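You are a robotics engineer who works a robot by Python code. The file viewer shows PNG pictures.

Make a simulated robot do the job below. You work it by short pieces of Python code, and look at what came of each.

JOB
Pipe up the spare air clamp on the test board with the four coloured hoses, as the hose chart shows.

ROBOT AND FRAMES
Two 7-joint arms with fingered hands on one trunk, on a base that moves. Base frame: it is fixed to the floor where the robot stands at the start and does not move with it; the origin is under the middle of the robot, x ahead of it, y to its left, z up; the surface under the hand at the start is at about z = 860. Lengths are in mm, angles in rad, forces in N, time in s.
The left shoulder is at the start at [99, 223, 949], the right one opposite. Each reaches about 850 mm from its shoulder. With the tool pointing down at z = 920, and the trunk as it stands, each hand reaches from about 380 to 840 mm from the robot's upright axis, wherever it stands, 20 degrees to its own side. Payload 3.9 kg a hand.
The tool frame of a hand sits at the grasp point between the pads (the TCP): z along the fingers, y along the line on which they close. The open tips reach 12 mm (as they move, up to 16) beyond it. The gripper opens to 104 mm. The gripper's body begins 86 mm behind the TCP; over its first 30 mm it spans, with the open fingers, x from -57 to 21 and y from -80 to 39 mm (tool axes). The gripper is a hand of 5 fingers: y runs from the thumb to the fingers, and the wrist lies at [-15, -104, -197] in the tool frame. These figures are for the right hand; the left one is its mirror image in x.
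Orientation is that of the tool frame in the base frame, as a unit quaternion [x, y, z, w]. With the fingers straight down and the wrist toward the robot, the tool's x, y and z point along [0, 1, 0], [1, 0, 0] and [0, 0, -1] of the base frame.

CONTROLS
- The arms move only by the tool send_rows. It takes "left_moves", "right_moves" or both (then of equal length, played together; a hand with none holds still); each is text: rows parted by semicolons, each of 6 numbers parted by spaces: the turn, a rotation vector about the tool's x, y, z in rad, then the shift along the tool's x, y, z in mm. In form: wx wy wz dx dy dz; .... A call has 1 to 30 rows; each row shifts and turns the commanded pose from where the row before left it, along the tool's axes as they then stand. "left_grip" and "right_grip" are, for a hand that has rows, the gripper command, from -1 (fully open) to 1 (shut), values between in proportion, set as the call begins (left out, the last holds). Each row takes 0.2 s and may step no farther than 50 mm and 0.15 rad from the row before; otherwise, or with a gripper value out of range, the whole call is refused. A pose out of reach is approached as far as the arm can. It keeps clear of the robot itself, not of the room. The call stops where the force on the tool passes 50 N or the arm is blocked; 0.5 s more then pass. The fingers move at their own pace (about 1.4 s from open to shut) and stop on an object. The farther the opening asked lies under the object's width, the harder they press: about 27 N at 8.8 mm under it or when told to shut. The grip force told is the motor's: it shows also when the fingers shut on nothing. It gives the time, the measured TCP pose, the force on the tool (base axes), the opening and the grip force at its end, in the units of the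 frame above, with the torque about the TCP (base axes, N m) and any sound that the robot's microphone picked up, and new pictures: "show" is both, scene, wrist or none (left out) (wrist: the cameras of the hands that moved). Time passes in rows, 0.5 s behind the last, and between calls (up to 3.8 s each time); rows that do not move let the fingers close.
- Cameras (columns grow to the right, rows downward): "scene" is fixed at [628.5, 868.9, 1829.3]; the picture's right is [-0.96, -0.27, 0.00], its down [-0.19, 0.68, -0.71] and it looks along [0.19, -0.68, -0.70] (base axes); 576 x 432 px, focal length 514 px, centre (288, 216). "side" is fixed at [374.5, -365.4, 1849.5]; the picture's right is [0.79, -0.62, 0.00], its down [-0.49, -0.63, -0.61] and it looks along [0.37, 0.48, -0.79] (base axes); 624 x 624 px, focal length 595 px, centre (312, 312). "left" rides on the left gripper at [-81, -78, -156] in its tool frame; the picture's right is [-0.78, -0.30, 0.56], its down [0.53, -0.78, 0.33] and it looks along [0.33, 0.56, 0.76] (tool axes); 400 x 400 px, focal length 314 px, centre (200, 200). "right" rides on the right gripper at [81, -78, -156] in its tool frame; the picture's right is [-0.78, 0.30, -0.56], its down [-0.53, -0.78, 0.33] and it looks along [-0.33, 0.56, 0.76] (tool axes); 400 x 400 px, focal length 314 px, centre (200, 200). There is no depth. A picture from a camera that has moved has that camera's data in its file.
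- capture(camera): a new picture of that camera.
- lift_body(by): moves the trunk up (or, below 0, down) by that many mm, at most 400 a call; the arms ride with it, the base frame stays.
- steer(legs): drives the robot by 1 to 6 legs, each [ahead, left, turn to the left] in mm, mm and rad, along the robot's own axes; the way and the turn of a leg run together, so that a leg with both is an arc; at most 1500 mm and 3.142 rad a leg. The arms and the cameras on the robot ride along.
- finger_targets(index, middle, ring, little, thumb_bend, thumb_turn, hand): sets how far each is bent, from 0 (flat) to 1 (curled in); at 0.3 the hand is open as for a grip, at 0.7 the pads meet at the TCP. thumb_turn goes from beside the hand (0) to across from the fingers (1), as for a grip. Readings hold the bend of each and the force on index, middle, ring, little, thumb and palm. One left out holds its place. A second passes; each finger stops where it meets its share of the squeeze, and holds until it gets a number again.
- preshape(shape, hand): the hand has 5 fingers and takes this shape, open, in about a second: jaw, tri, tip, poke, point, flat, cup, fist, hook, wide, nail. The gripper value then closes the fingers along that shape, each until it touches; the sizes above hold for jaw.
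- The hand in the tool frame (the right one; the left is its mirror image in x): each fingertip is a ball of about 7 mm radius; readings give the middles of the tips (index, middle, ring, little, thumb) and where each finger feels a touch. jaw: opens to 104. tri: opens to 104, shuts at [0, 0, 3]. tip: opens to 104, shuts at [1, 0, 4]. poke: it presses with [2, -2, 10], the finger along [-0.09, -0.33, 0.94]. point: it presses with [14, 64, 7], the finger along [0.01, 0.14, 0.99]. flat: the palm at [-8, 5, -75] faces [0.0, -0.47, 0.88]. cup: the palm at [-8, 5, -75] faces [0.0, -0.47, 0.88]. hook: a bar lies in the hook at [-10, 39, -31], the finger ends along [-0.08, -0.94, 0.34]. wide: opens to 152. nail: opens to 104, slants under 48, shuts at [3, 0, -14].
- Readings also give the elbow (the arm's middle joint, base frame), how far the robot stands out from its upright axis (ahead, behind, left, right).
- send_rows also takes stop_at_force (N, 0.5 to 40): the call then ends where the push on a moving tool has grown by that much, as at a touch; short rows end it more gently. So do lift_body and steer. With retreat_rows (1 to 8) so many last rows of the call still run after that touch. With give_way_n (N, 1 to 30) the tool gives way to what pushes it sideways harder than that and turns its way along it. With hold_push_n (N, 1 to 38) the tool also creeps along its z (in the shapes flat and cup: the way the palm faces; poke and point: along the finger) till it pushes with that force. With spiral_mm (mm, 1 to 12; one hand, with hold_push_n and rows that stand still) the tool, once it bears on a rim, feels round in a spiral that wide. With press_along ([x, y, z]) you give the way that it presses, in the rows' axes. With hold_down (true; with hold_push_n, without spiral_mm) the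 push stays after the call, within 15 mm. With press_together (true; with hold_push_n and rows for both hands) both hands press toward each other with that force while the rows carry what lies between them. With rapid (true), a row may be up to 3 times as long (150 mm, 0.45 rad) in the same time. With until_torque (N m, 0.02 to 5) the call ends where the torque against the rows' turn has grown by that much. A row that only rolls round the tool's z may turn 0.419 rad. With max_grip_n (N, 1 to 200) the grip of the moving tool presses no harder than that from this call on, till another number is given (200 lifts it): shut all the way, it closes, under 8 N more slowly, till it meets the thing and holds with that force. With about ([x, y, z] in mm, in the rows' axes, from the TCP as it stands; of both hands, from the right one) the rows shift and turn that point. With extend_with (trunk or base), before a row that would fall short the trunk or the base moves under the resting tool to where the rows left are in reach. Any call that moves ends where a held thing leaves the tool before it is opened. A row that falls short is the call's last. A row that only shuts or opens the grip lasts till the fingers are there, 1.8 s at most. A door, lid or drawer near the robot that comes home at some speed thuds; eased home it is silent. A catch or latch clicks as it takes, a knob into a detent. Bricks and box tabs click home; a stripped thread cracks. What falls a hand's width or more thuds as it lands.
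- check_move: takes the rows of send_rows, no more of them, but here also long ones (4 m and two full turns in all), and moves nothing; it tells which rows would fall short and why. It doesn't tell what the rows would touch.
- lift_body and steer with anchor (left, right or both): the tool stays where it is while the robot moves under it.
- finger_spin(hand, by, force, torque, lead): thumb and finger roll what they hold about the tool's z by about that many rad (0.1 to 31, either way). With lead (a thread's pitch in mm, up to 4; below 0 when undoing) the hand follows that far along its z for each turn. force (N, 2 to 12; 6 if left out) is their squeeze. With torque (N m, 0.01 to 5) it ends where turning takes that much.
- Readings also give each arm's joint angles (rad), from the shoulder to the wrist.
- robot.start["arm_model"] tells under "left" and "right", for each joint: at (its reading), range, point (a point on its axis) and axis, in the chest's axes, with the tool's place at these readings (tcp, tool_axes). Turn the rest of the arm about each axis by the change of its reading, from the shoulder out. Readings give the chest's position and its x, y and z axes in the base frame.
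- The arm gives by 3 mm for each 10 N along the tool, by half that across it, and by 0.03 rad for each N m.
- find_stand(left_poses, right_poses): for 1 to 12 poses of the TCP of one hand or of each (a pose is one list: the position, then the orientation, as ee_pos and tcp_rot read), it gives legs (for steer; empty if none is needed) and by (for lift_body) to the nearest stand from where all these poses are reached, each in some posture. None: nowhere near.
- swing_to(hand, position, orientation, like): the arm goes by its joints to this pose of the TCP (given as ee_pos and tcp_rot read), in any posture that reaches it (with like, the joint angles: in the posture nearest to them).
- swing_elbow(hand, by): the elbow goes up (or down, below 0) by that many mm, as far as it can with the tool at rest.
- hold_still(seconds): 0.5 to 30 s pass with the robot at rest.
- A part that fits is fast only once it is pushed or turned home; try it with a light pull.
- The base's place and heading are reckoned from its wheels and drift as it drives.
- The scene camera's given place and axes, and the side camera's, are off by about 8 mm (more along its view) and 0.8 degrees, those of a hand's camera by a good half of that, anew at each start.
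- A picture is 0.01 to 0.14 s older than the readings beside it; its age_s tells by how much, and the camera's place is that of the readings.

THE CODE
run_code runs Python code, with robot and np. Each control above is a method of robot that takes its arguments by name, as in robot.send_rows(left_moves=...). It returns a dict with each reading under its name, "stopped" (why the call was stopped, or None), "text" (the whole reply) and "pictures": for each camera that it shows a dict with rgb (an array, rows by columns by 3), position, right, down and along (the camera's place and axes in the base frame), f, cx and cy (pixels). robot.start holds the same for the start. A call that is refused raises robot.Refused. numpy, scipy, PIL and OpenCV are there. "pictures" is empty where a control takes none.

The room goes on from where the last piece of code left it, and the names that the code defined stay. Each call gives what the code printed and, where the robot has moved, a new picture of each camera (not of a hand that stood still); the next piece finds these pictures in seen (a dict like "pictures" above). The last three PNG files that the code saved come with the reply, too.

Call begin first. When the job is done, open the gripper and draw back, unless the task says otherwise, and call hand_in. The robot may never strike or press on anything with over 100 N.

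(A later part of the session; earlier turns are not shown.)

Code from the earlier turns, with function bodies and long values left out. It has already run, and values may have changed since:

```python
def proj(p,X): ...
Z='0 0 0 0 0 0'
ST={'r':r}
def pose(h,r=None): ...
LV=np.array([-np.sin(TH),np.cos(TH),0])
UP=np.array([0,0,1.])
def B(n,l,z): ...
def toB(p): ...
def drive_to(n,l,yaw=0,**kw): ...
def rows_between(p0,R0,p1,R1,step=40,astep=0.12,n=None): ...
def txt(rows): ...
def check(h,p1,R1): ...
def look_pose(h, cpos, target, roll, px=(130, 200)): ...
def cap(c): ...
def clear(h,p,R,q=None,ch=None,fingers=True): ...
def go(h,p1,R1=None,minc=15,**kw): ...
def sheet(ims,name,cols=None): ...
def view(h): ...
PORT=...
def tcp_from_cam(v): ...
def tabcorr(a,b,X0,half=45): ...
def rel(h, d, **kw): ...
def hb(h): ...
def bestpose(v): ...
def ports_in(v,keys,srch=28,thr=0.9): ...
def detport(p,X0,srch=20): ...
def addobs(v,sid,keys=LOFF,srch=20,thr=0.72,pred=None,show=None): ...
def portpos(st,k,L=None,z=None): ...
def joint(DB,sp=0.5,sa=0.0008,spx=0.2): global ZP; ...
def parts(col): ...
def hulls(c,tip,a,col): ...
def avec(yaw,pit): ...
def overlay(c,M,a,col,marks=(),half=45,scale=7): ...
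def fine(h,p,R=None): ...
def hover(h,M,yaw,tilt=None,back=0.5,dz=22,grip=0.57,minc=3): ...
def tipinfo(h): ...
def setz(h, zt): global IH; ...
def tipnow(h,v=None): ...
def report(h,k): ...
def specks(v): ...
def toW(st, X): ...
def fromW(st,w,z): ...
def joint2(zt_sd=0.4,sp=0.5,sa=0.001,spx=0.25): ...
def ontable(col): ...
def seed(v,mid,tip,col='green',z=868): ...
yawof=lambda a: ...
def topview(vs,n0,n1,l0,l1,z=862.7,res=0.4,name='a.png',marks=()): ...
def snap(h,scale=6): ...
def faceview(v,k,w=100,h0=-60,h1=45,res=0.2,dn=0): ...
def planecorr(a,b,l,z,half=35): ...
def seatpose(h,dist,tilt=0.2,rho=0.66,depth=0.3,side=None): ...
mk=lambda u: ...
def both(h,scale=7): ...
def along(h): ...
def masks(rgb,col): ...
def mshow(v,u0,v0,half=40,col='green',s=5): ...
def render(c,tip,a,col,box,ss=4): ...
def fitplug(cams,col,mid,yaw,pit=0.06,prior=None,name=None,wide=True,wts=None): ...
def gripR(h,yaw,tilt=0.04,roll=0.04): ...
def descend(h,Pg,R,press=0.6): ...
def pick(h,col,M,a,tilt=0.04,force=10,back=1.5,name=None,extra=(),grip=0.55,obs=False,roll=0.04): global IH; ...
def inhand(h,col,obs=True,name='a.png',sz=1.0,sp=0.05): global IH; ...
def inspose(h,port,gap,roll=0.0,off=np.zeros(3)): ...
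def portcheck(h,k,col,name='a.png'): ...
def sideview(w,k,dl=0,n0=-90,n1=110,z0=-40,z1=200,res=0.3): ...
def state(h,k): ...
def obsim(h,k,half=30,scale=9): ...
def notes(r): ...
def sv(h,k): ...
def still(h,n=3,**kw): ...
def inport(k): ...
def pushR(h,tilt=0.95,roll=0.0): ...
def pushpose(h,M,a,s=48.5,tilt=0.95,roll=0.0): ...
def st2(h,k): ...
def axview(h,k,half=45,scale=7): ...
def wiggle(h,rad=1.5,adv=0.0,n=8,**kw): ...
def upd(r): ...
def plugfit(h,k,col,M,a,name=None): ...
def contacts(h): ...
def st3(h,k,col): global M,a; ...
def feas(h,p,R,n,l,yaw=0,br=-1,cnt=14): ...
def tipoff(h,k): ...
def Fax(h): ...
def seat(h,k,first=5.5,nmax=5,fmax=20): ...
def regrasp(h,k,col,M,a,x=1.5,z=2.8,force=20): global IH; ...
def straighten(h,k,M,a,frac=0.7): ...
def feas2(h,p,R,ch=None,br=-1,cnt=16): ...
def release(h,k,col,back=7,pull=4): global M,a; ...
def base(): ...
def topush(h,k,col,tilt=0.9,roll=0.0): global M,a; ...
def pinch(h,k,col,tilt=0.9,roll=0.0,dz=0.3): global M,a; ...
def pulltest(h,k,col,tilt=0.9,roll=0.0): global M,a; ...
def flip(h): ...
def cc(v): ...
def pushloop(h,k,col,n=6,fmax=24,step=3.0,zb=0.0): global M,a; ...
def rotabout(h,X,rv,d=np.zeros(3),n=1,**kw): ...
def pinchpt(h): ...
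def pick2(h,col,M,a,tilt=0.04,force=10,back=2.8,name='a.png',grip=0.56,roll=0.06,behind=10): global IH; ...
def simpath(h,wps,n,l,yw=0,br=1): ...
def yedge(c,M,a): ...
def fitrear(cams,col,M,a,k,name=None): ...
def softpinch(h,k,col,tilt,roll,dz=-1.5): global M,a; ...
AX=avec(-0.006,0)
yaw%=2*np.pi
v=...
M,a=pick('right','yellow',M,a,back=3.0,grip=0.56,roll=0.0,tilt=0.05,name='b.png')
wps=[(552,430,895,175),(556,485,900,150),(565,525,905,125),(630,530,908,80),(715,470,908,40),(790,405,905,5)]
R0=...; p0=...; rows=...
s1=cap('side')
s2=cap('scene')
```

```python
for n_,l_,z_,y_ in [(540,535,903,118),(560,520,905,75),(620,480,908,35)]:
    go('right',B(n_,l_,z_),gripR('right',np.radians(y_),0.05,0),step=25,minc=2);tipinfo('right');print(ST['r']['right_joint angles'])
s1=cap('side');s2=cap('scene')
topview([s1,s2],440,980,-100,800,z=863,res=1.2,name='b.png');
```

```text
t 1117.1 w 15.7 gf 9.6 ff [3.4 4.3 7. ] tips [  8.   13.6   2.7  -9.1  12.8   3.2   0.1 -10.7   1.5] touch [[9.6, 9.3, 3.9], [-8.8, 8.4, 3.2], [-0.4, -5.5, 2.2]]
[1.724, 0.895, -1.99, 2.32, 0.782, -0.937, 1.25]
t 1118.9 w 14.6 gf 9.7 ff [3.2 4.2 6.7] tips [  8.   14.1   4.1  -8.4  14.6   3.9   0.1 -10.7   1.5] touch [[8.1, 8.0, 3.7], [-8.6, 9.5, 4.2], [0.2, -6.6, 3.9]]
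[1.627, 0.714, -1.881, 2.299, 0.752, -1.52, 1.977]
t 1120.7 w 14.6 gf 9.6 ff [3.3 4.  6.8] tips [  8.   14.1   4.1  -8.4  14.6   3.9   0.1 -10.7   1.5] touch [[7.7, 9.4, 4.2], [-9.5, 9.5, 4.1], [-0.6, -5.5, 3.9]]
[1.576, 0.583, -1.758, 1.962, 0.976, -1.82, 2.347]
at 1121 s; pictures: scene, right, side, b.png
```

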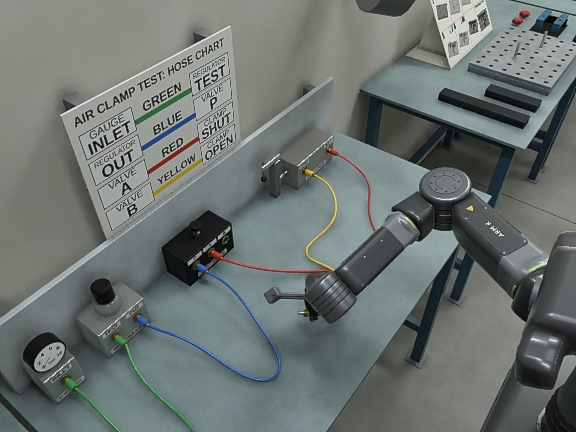

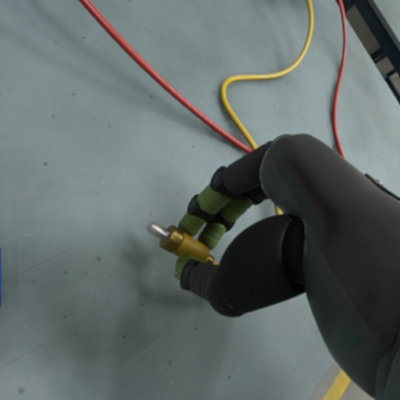

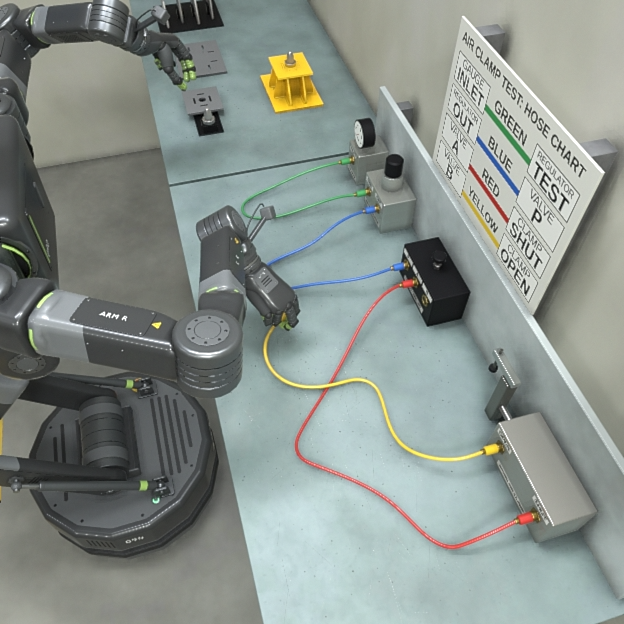

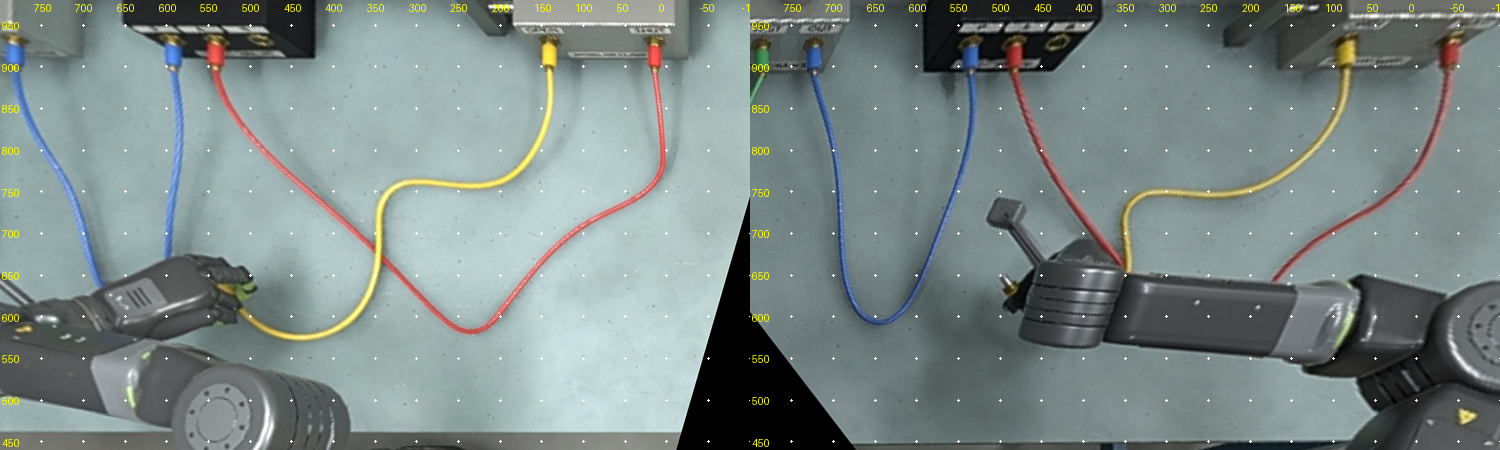

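```python
for n_,l_,z_,y_ in [(710,450,910,15),(795,408,900,8)]:
    go('right',B(n_,l_,z_),gripR('right',np.radians(y_),0.05,0),step=25,minc=2);tipinfo('right');print(ST['r']['right_joint angles'])
s1=cap('side');s2=cap('scene')
topview([s1,s2],440,980,-100,800,z=863,res=1.2,name='b.png');
```

```text
t 1122.1 w 14.4 gf 9.8 ff [3.5 3.9 7.2] tips [  8.   14.1   4.1  -7.9  13.6   3.1   0.9 -10.8   2.3] touch [[7.9, 9.1, 4.3], [-8.9, 8.7, 2.9], [0.5, -5.5, 4.1]]
[1.56, 0.456, -1.723, 1.477, 1.045, -1.813, 2.34]
t 1123.4 w 13.1 gf 10.2 ff [3.7 3.8 7.2] tips [  9.4  12.6   3.3  -8.5  11.6   3.    1.7 -11.4   2.2] touch [[8.8, 8.2, 3.7], [-8.7, 7.7, 3.3], [-0.2, -5.8, 3.3]]
[1.518, 0.288, -1.7, 0.895, 1.014, -1.669, 2.075]
at 1123 s; pictures: scene, right, side, b.png
```

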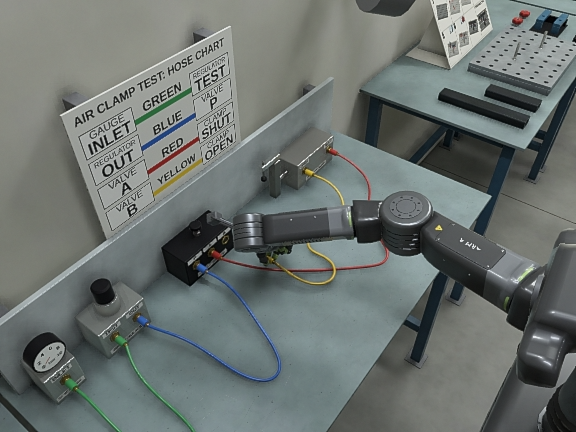

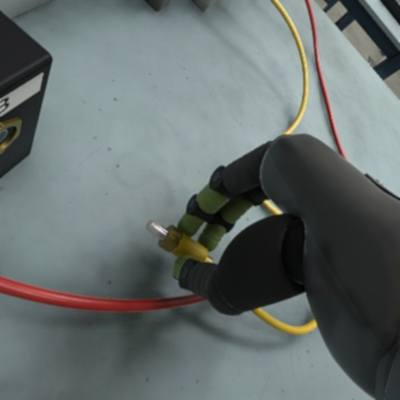

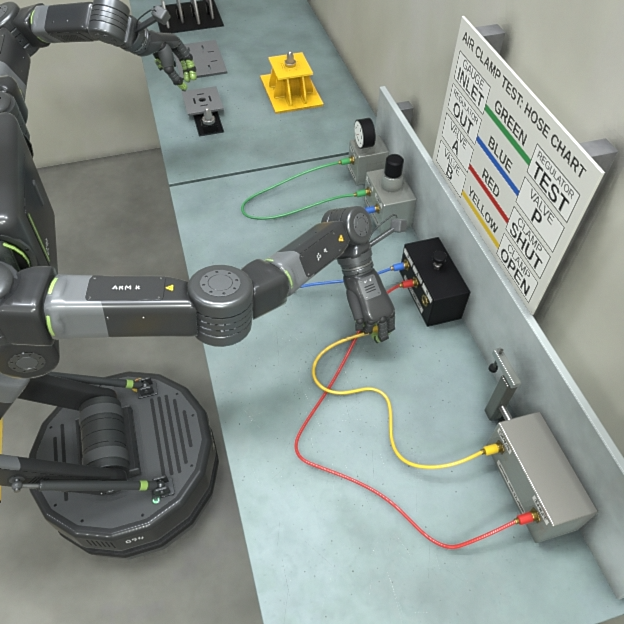

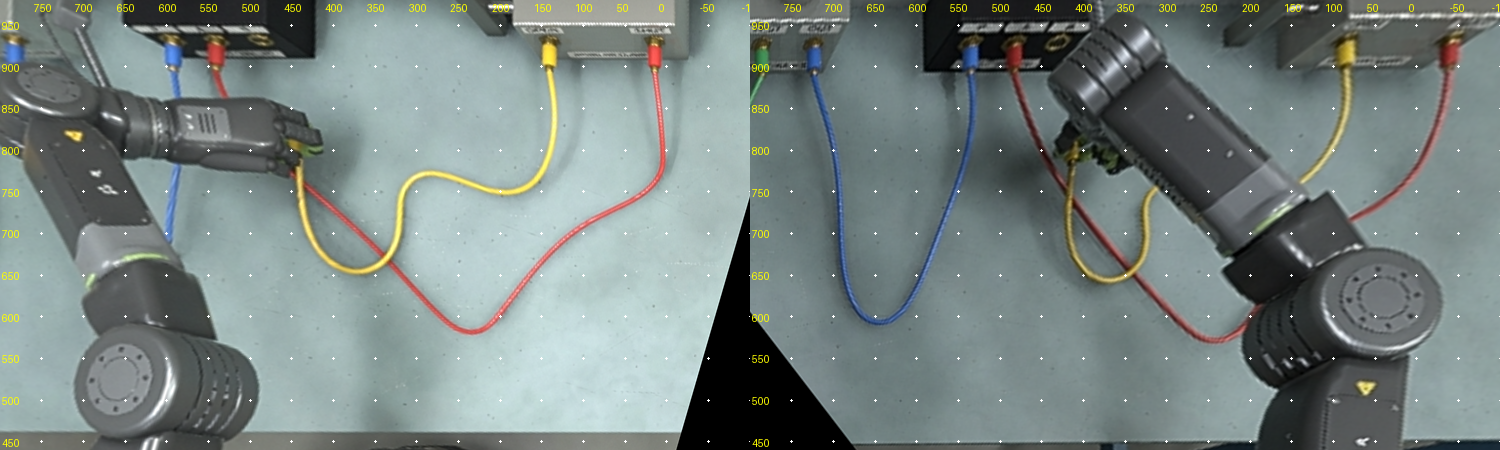

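```python
print(feas('right',B(878,436,918),gripR('right',0.03,0.05,-0.1),283,600,br=-1))
go('right',B(775,425,918),gripR('right',np.radians(24),0.08,0),step=25,minc=2)
r=drive_to(281,602,anchor='right');print(r['stopped'],base());tipinfo('right');print(ST['r']['right_joint angles'])
pL,RL=look_pose('left',B(770,850,1085),B(880,440,900),-2.8,(310,150))
go('left',pL+LV*150+UP*20,RL);go('left',pL,RL)
v=view('right');o=ports_in(v,['B'],14,0.3);tipinfo('right')
c=cc(v);print(proj(c,PORT['B']),o)
Mr,ar=fitplug([c],'red',PORT['A']-AX*16.3,0.0,0.0,prior=lambda M,a:20*(M[2]-914.6)**2+3000*(a[2]**2+(a@LV)**2),name='a.png');print(toB(Mr+AX*16.3))
```

```text
(np.float64(0.06), array([ 1.  , -0.34,  0.09,  1.03, -0.88, -1.93,  1.44]))
None (np.float64(280.7986506335627), np.float64(600.2774090388297), np.float64(-0.002167856839910276))
t 1128.0 w 13.0 gf 10.0 ff [3.6 3.6 7.2] tips [  9.4  12.6   3.3  -8.5  11.6   3.    1.7 -11.4   2.2] touch [[8.6, 7.5, 4.4], [-8.9, 7.1, 5.0], [0.0, -6.7, 4.5]]
[1.587, 0.527, -1.74, 1.787, 1.028, -1.84, 2.429]
B [907.77 434.6  914.9 ] 0.625
t 1134.2 w 13.0 gf 10.4 ff [3.6 3.7 7.1] tips [  9.4  12.6   3.3  -8.5  11.6   3.    1.7 -11.4   2.2] touch [[8.5, 7.1, 3.7], [-8.9, 7.3, 4.2], [-0.3, -7.2, 3.9]]
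[38.99 86.36] {'B': (array([1004.27,   66.06,  914.9 ]), array([42.72, 87.91]), 0.6253160834312439)}
fit mid [891.41 484.54 914.61] yaw 1.1 pitch -0.5 tip [921.41 485.11 914.32] cost 71
[907.71 484.44 914.61]
at 1134 s; pictures: scene, right, left, side, a.png
```

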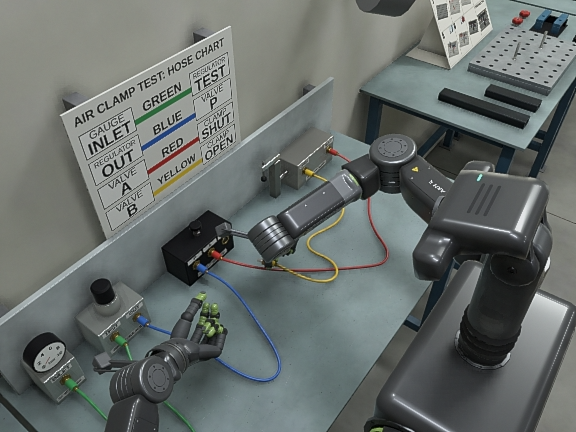

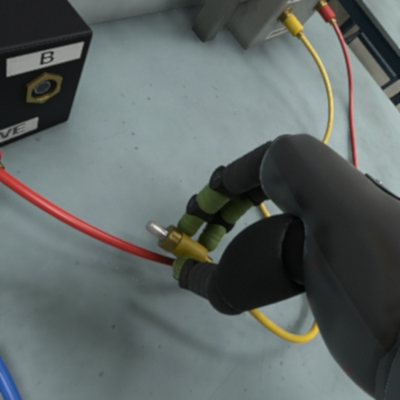

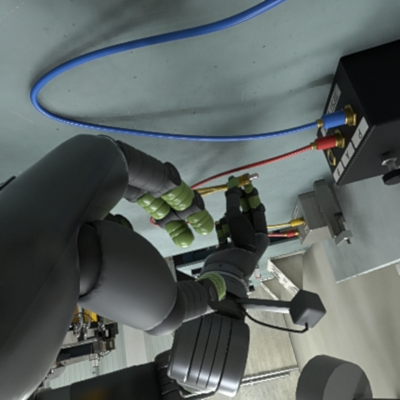

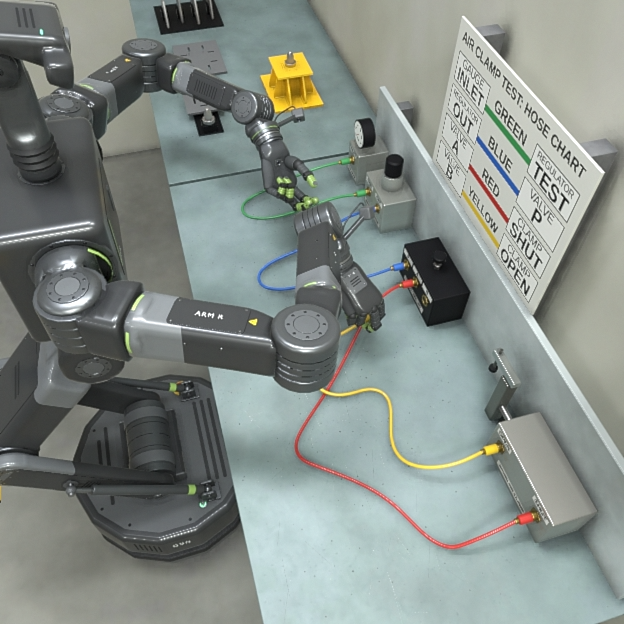

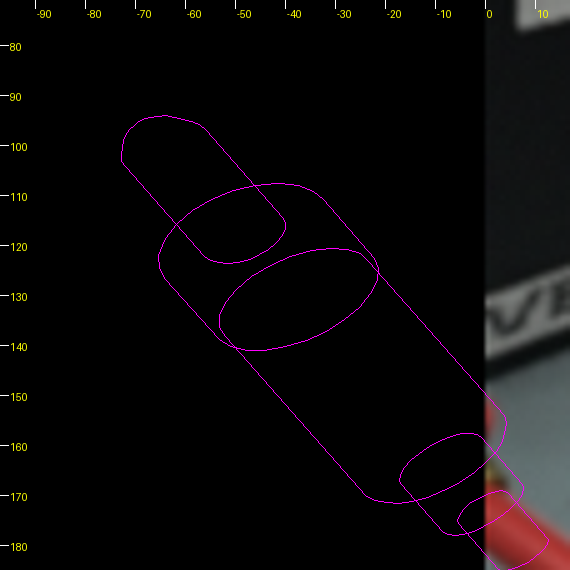

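```python
PORT['B']=B(907.9,434.5,914.6);PORT['A']=B(908.3,484.4,914.6);PORT['P']=B(908.7,534.4,914.6)
v,M,a=inhand('right','yellow',obs=True,name='b.png')
p,R=inspose('right',PORT['B'],22,-0.1);t=check('right',p,R);print(toB(p),t[:200])
if t.startswith('every'):
    go('right',p-AX*22-LV*5,R,step=22,minc=2)
    go('right',p,R,step=20,minc=2);tipinfo('right');print(ST['r']['right_joint angles'])
    v,M,a=inhand('right','yellow',obs=True)
```

```text
fit mid [778.3  427.45 913.06] yaw 21.7 pitch 3.6 tip [806.12 438.51 914.93] cost 136
in tool [3.6  0.42 2.24] [99.92  3.17  2.6 ]
[852.23 434.92 916.77] every row is in reach
right fingertips at the last pose, as now bent (base frame): [[956.0, 72.0, 913.0], [939.0, 79.0, 914.0], [926.0, 94.0, 983.0], [915.0, 99.0, 988.0], [957.0, 98.0, 917.0]]
off by [-2.47  0.79  1.73] 0.004343899271235243
t 1136.5 w 13.0 gf 9.8 ff [3.5 3.9 7. ] tips [  8.8  13.6   3.3  -8.5  11.6   3.    1.7 -11.4   2.2] touch [[9.3, 8.0, 4.4], [-9.8, 7.6, 3.9], [0.3, -6.7, 4.3]]
[1.574, 0.293, -1.691, 1.166, 1.21, -1.833, 2.405]
fit mid [856.98 433.83 913.02] yaw -0.2 pitch 0.8 tip [886.98 433.75 913.43] cost 161
in tool [2.38 0.78 3.12] [99.97  1.92  1.49]
at 1136 s; pictures: scene, right, side, b.png, a.png
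```

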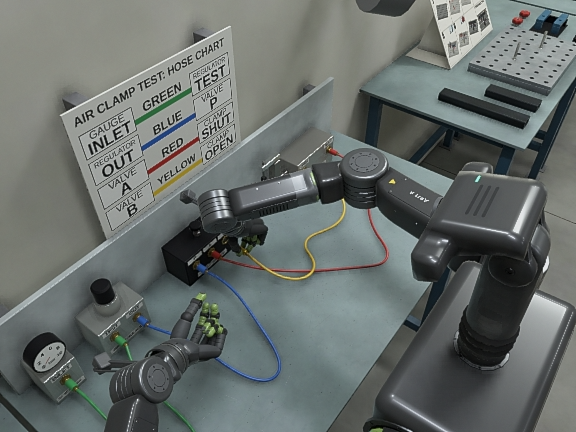

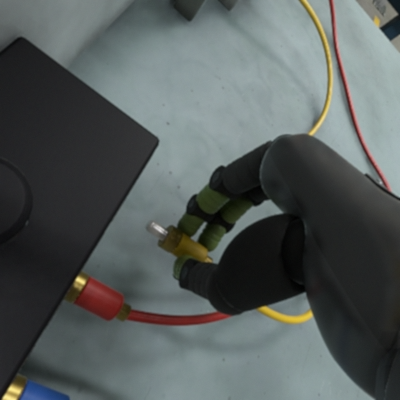

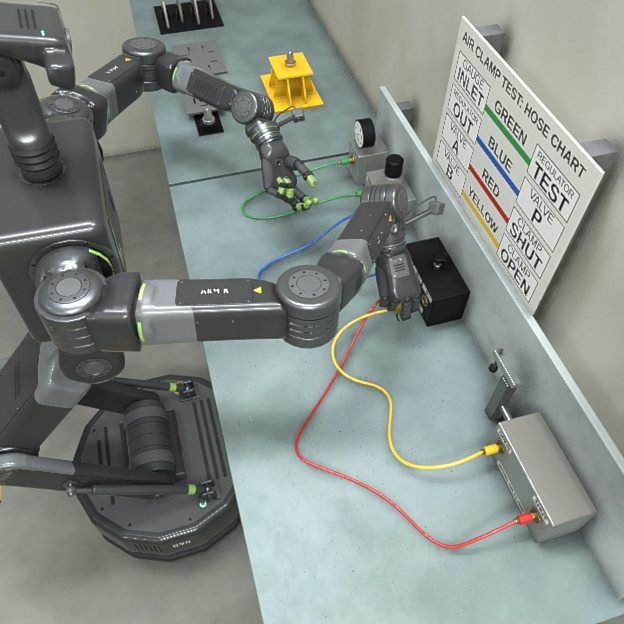

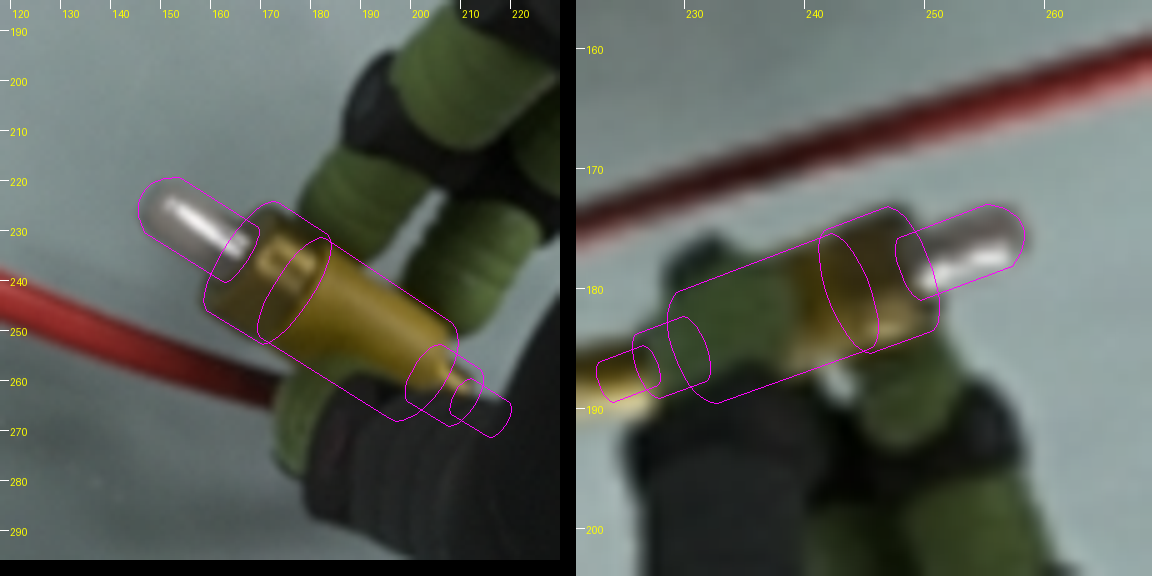

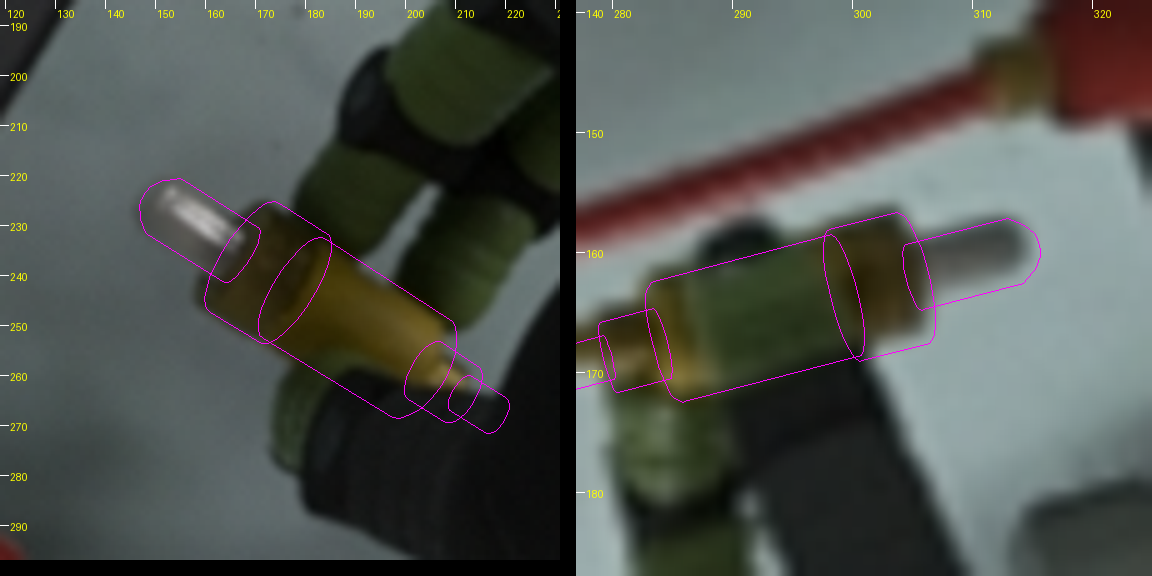

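```python
IH=(np.array([3.1,0.7,3.1]),np.array([0.9995,0.022,0.02]))
p,R=inspose('right',PORT['B'],6,-0.1);print(clear('right',p,R))
fine('right',p,R);fine('right',p);print(tipoff('right','B'),tipoff('right','B'))
portcheck('right','B','yellow');tipinfo('right')
```

```text
(10, 'h0', 'valve')
[-5.45 -0.75  0.05] [-5.45 -0.75  0.05]
tip-port [-5.46 -0.79 -0.55] axis [57.3  -0.38  0.05]
t 1138.0 w 13.1 gf 9.7 ff [3.8 3.8 7.5] tips [  8.8  13.6   3.3  -8.5  11.6   3.    1.7 -11.4   2.2] touch [[8.9, 7.5, 4.1], [-9.5, 6.6, 4.7], [0.0, -7.5, 3.4]]
at 1138 s; pictures: scene, right, side, a.png
```

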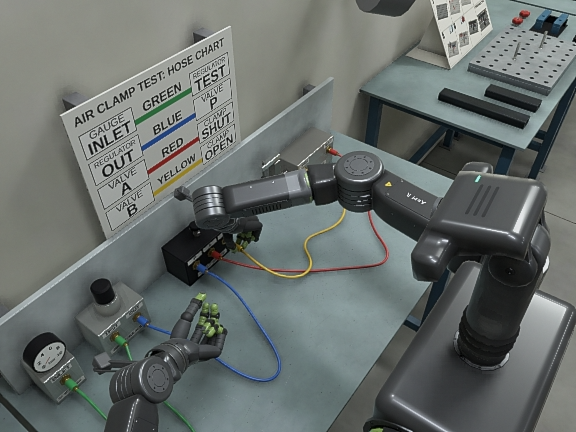

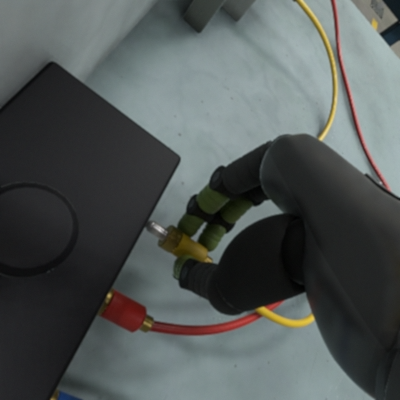

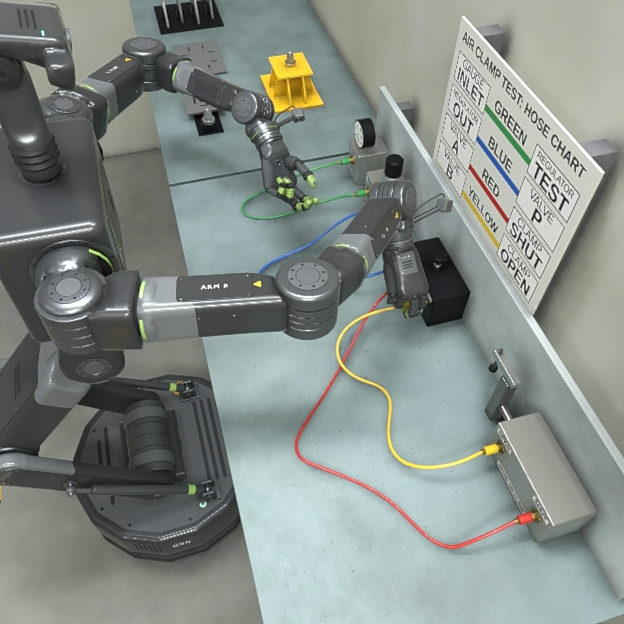

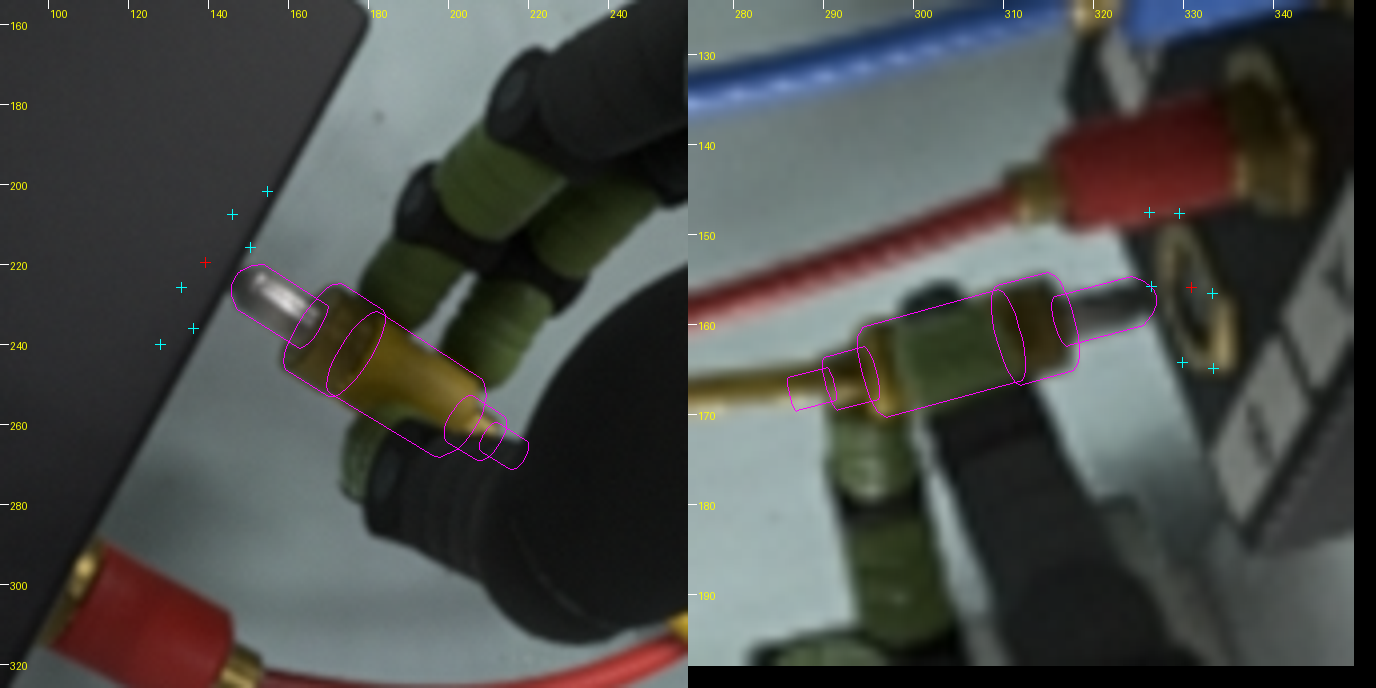

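```python
v=view('right');w=view('left');MA=PORT['A']-AX*16.3
sheet([overlay(cc(v),MA,AX,'red',half=50,scale=6),overlay(cc(w),MA,AX,'red',half=25,scale=12)],'a.png')
```

```text
at 1138 s; pictures: a.png
```

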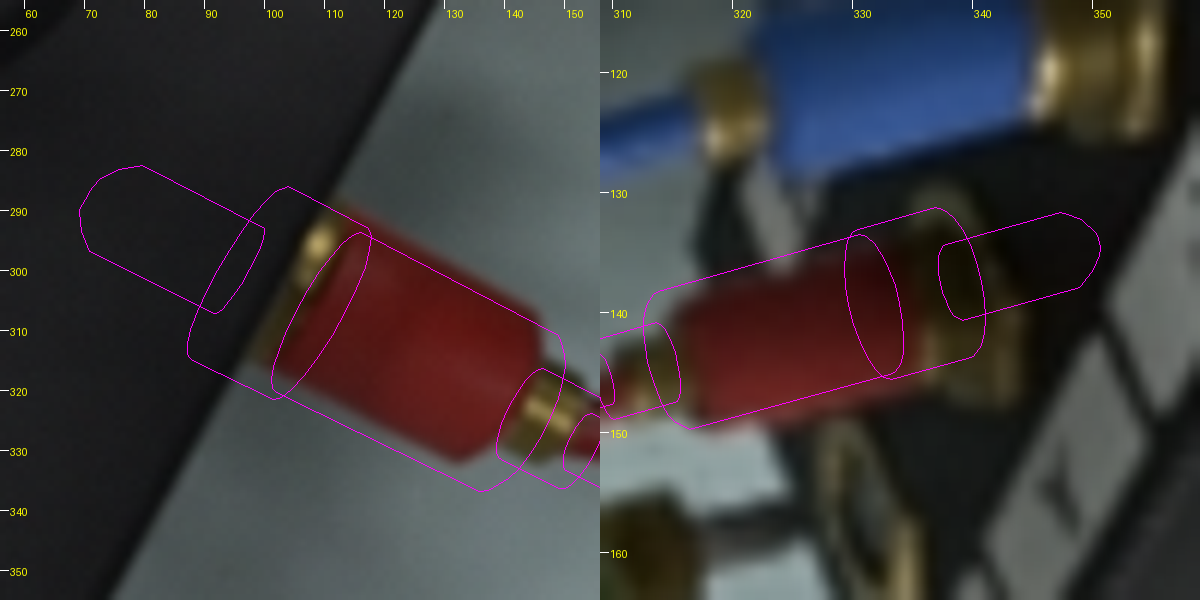

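```python
PORT['B']=B(909.8,433.6,915.6);PORT['A']=B(910.2,483.5,915.6)
rel('right',UP*1.8+LV*0.2+AX*2.5,step=1.5)
print(tipoff('right','B'));portcheck('right','B','yellow');tipinfo('right')
```

```text
[-5.37 -0.13  0.96]
tip-port [-5.37  0.17  0.42] axis [57.3  -0.27  0.03]
t 1139.6 w 13.1 gf 9.9 ff [3.9 3.7 7.4] tips [  8.8  13.6   3.3  -8.5  11.6   3.    1.7 -11.4   2.2] touch [[8.8, 8.0, 3.9], [-9.0, 7.7, 4.3], [0.3, -7.5, 3.4]]
at 1140 s; pictures: scene, side, a.png
```

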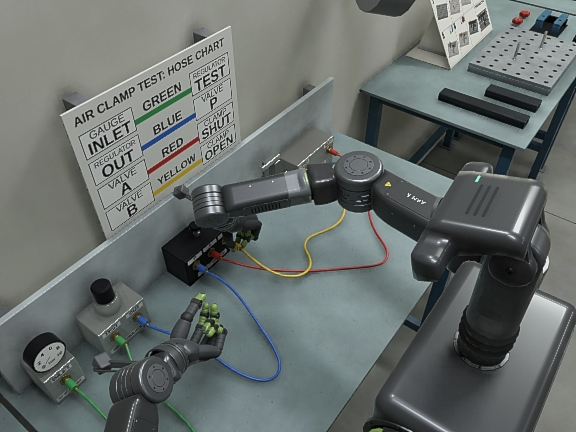

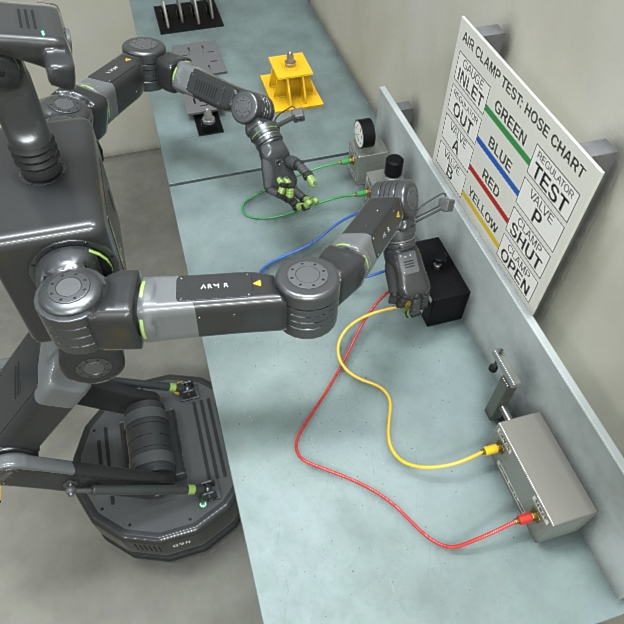

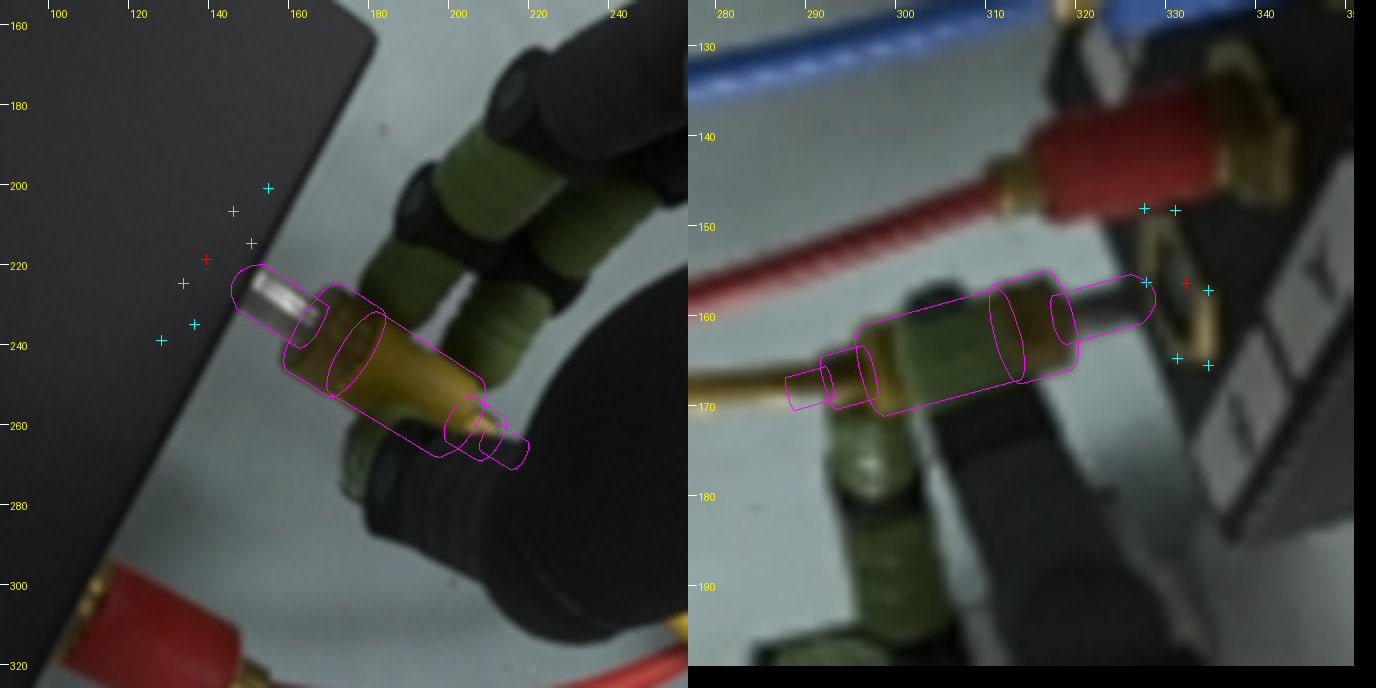

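```python
r=rel('right',AX*14+UP*0.3,step=0.75,stop_at_force=4.0)
state('right','B');portcheck('right','B','yellow')
```

```text
STOPPED stopped in row 19 (right hand): the force on the tool changed by as much as was asked; the commanded pose now lies on the row's line, as far along as the tool got
tip-port [4.68 0.45 0.6 ] F [-2.51  0.07  0.6 ] []
t 1144.0 w 13.0 gf 9.9 ff [4.3 4.  7.9] tips [  9.1  13.3   3.3  -8.5  11.6   3.    1.7 -11.4   2.2] touch [[8.5, 8.3, 3.8], [-7.9, 6.9, 4.0], [0.7, -6.6, 3.2]]
tip-port [ 5.32  0.54 -0.07] axis [57.3  -0.3   0.07]
at 1144 s; pictures: scene, right, side, a.png
```

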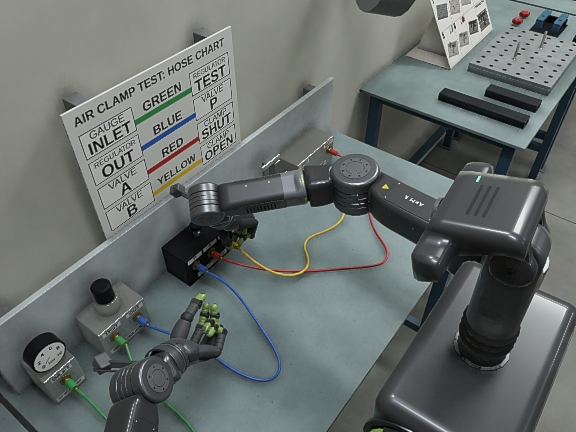

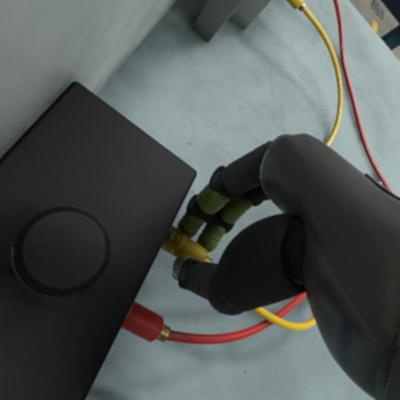

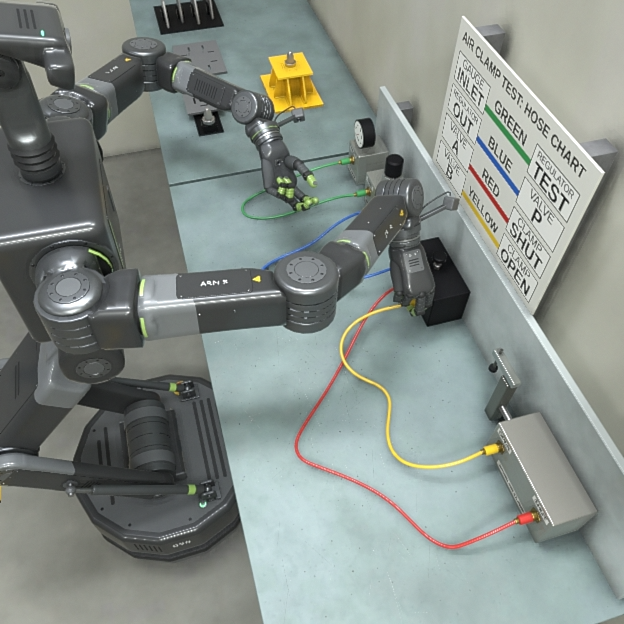

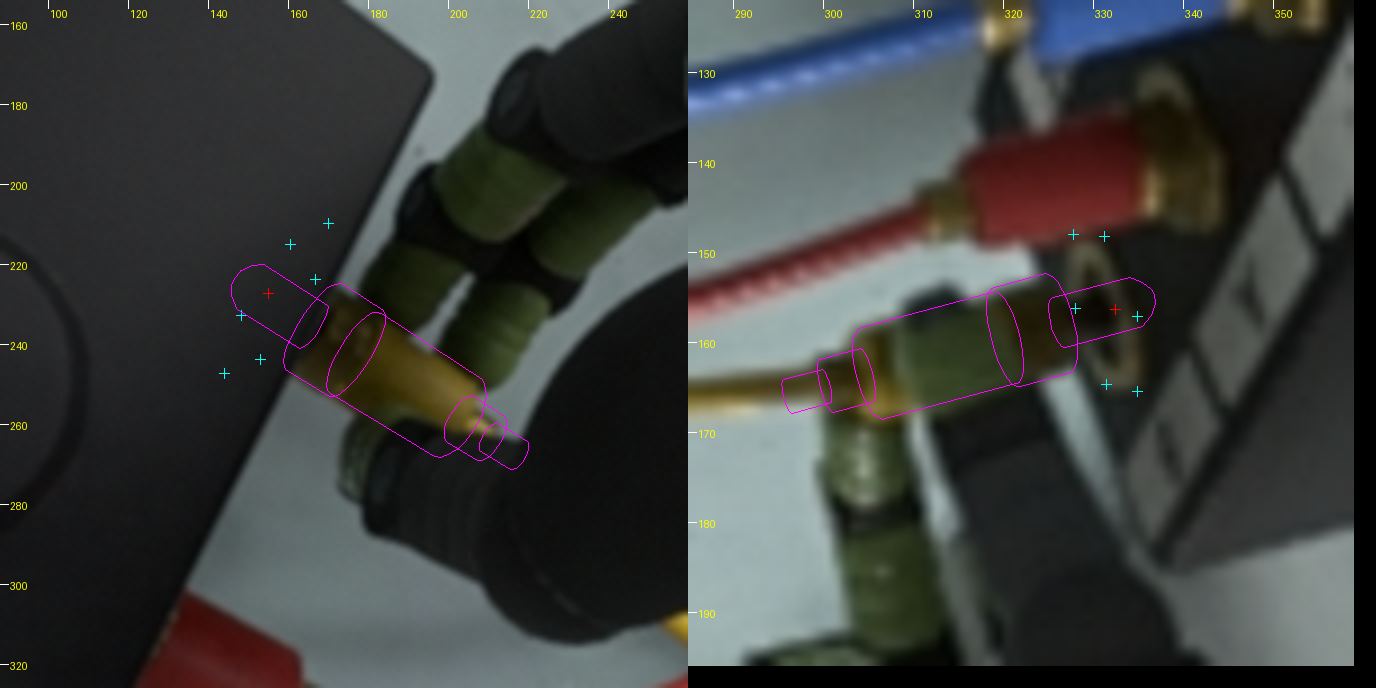

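```python
for i in range(2):
    r=rel('right',AX*2.4+UP*0.1,step=0.8);state('right','B')
    if Fax('right')>5.5:break
portcheck('right','B','yellow')
```

```text
tip-port [ 5.42 -0.06  1.36] F [-5.59  0.78 -0.1 ] []
t 1144.8 w 13.0 gf 9.8 ff [3.9 4.7 8.1] tips [  9.1  13.3   3.3  -8.5  11.6   3.   -0.3 -11.9   2.1] touch [[8.7, 8.1, 3.7], [-8.2, 6.6, 5.2], [-0.1, -7.9, 4.2]]
tip-port [ 5.73 -0.04  1.11] axis [57.3  -0.23 -0.14]
at 1145 s; pictures: scene, side, a.png
```

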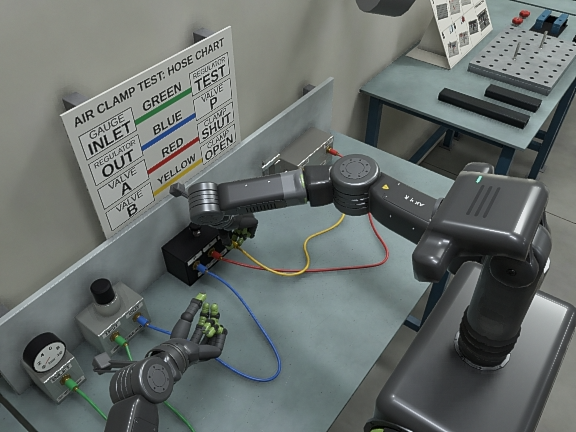

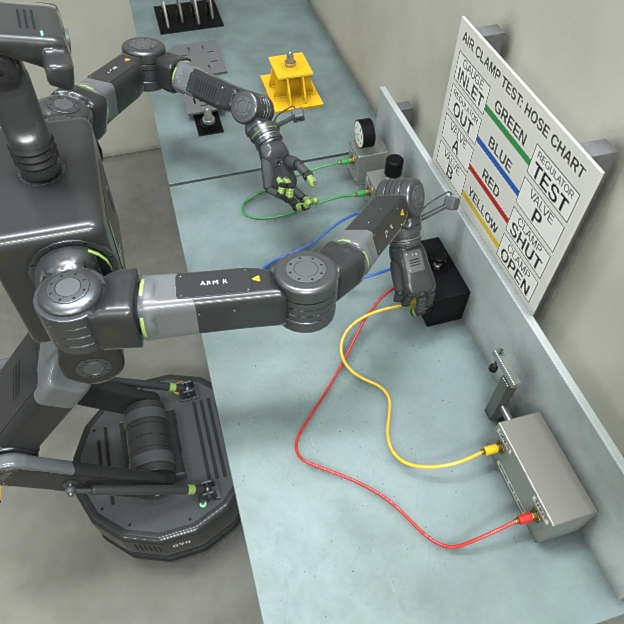

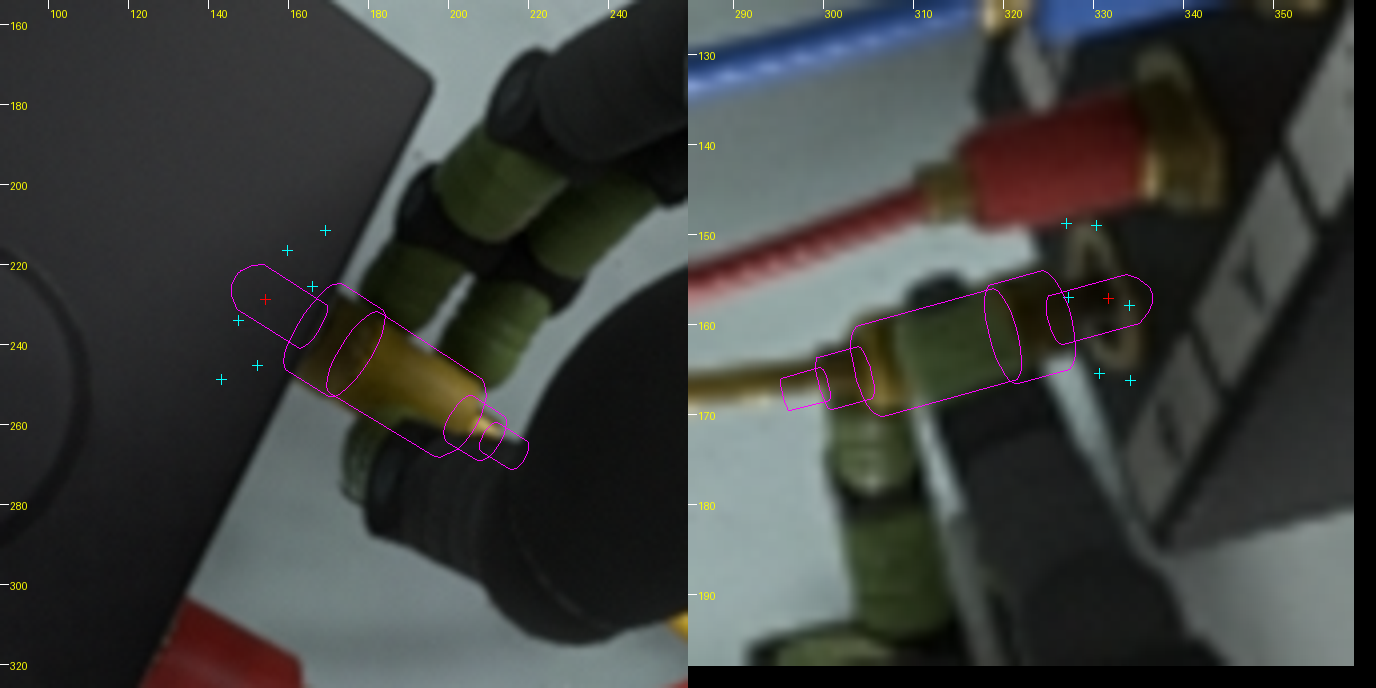

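```python
rel('right',-AX*2.0-UP*0.5,step=1.0)
upd(robot.send_rows(right_moves=';'.join([Z]*3),right_grip=0.55))
rel('right',-AX*8+UP*22,step=8)
PORT['B']=B(909.0,433.8,915.4)
M=PORT['B']-AX*22-UP*1.0;a=avec(yawof(AX),0.05)
M,a=plugfit('right','B','yellow',M,a,'b.png')
rel('right',-AX*25+UP*45,step=25)
M,a=plugfit('right','B','yellow',M,a,'a.png')
```

```text
depth 13.6 yaw -1.5 pitch 2.5 mouth 0.9 0.0 ferrule-port [-33.38   1.96  -1.43] balls-ferrule [  7.09 -19.74  24.09] [-2.6  18.09 28.03]
depth 15.2 yaw -2.2 pitch 1.8 mouth 1.0 0.1 ferrule-port [-31.79   2.45  -0.85] balls-ferrule [-18.77 -19.83  68.11] [-28.42  18.02  71.96]
at 1149 s; pictures: scene, right, side, b.png, a.png
```

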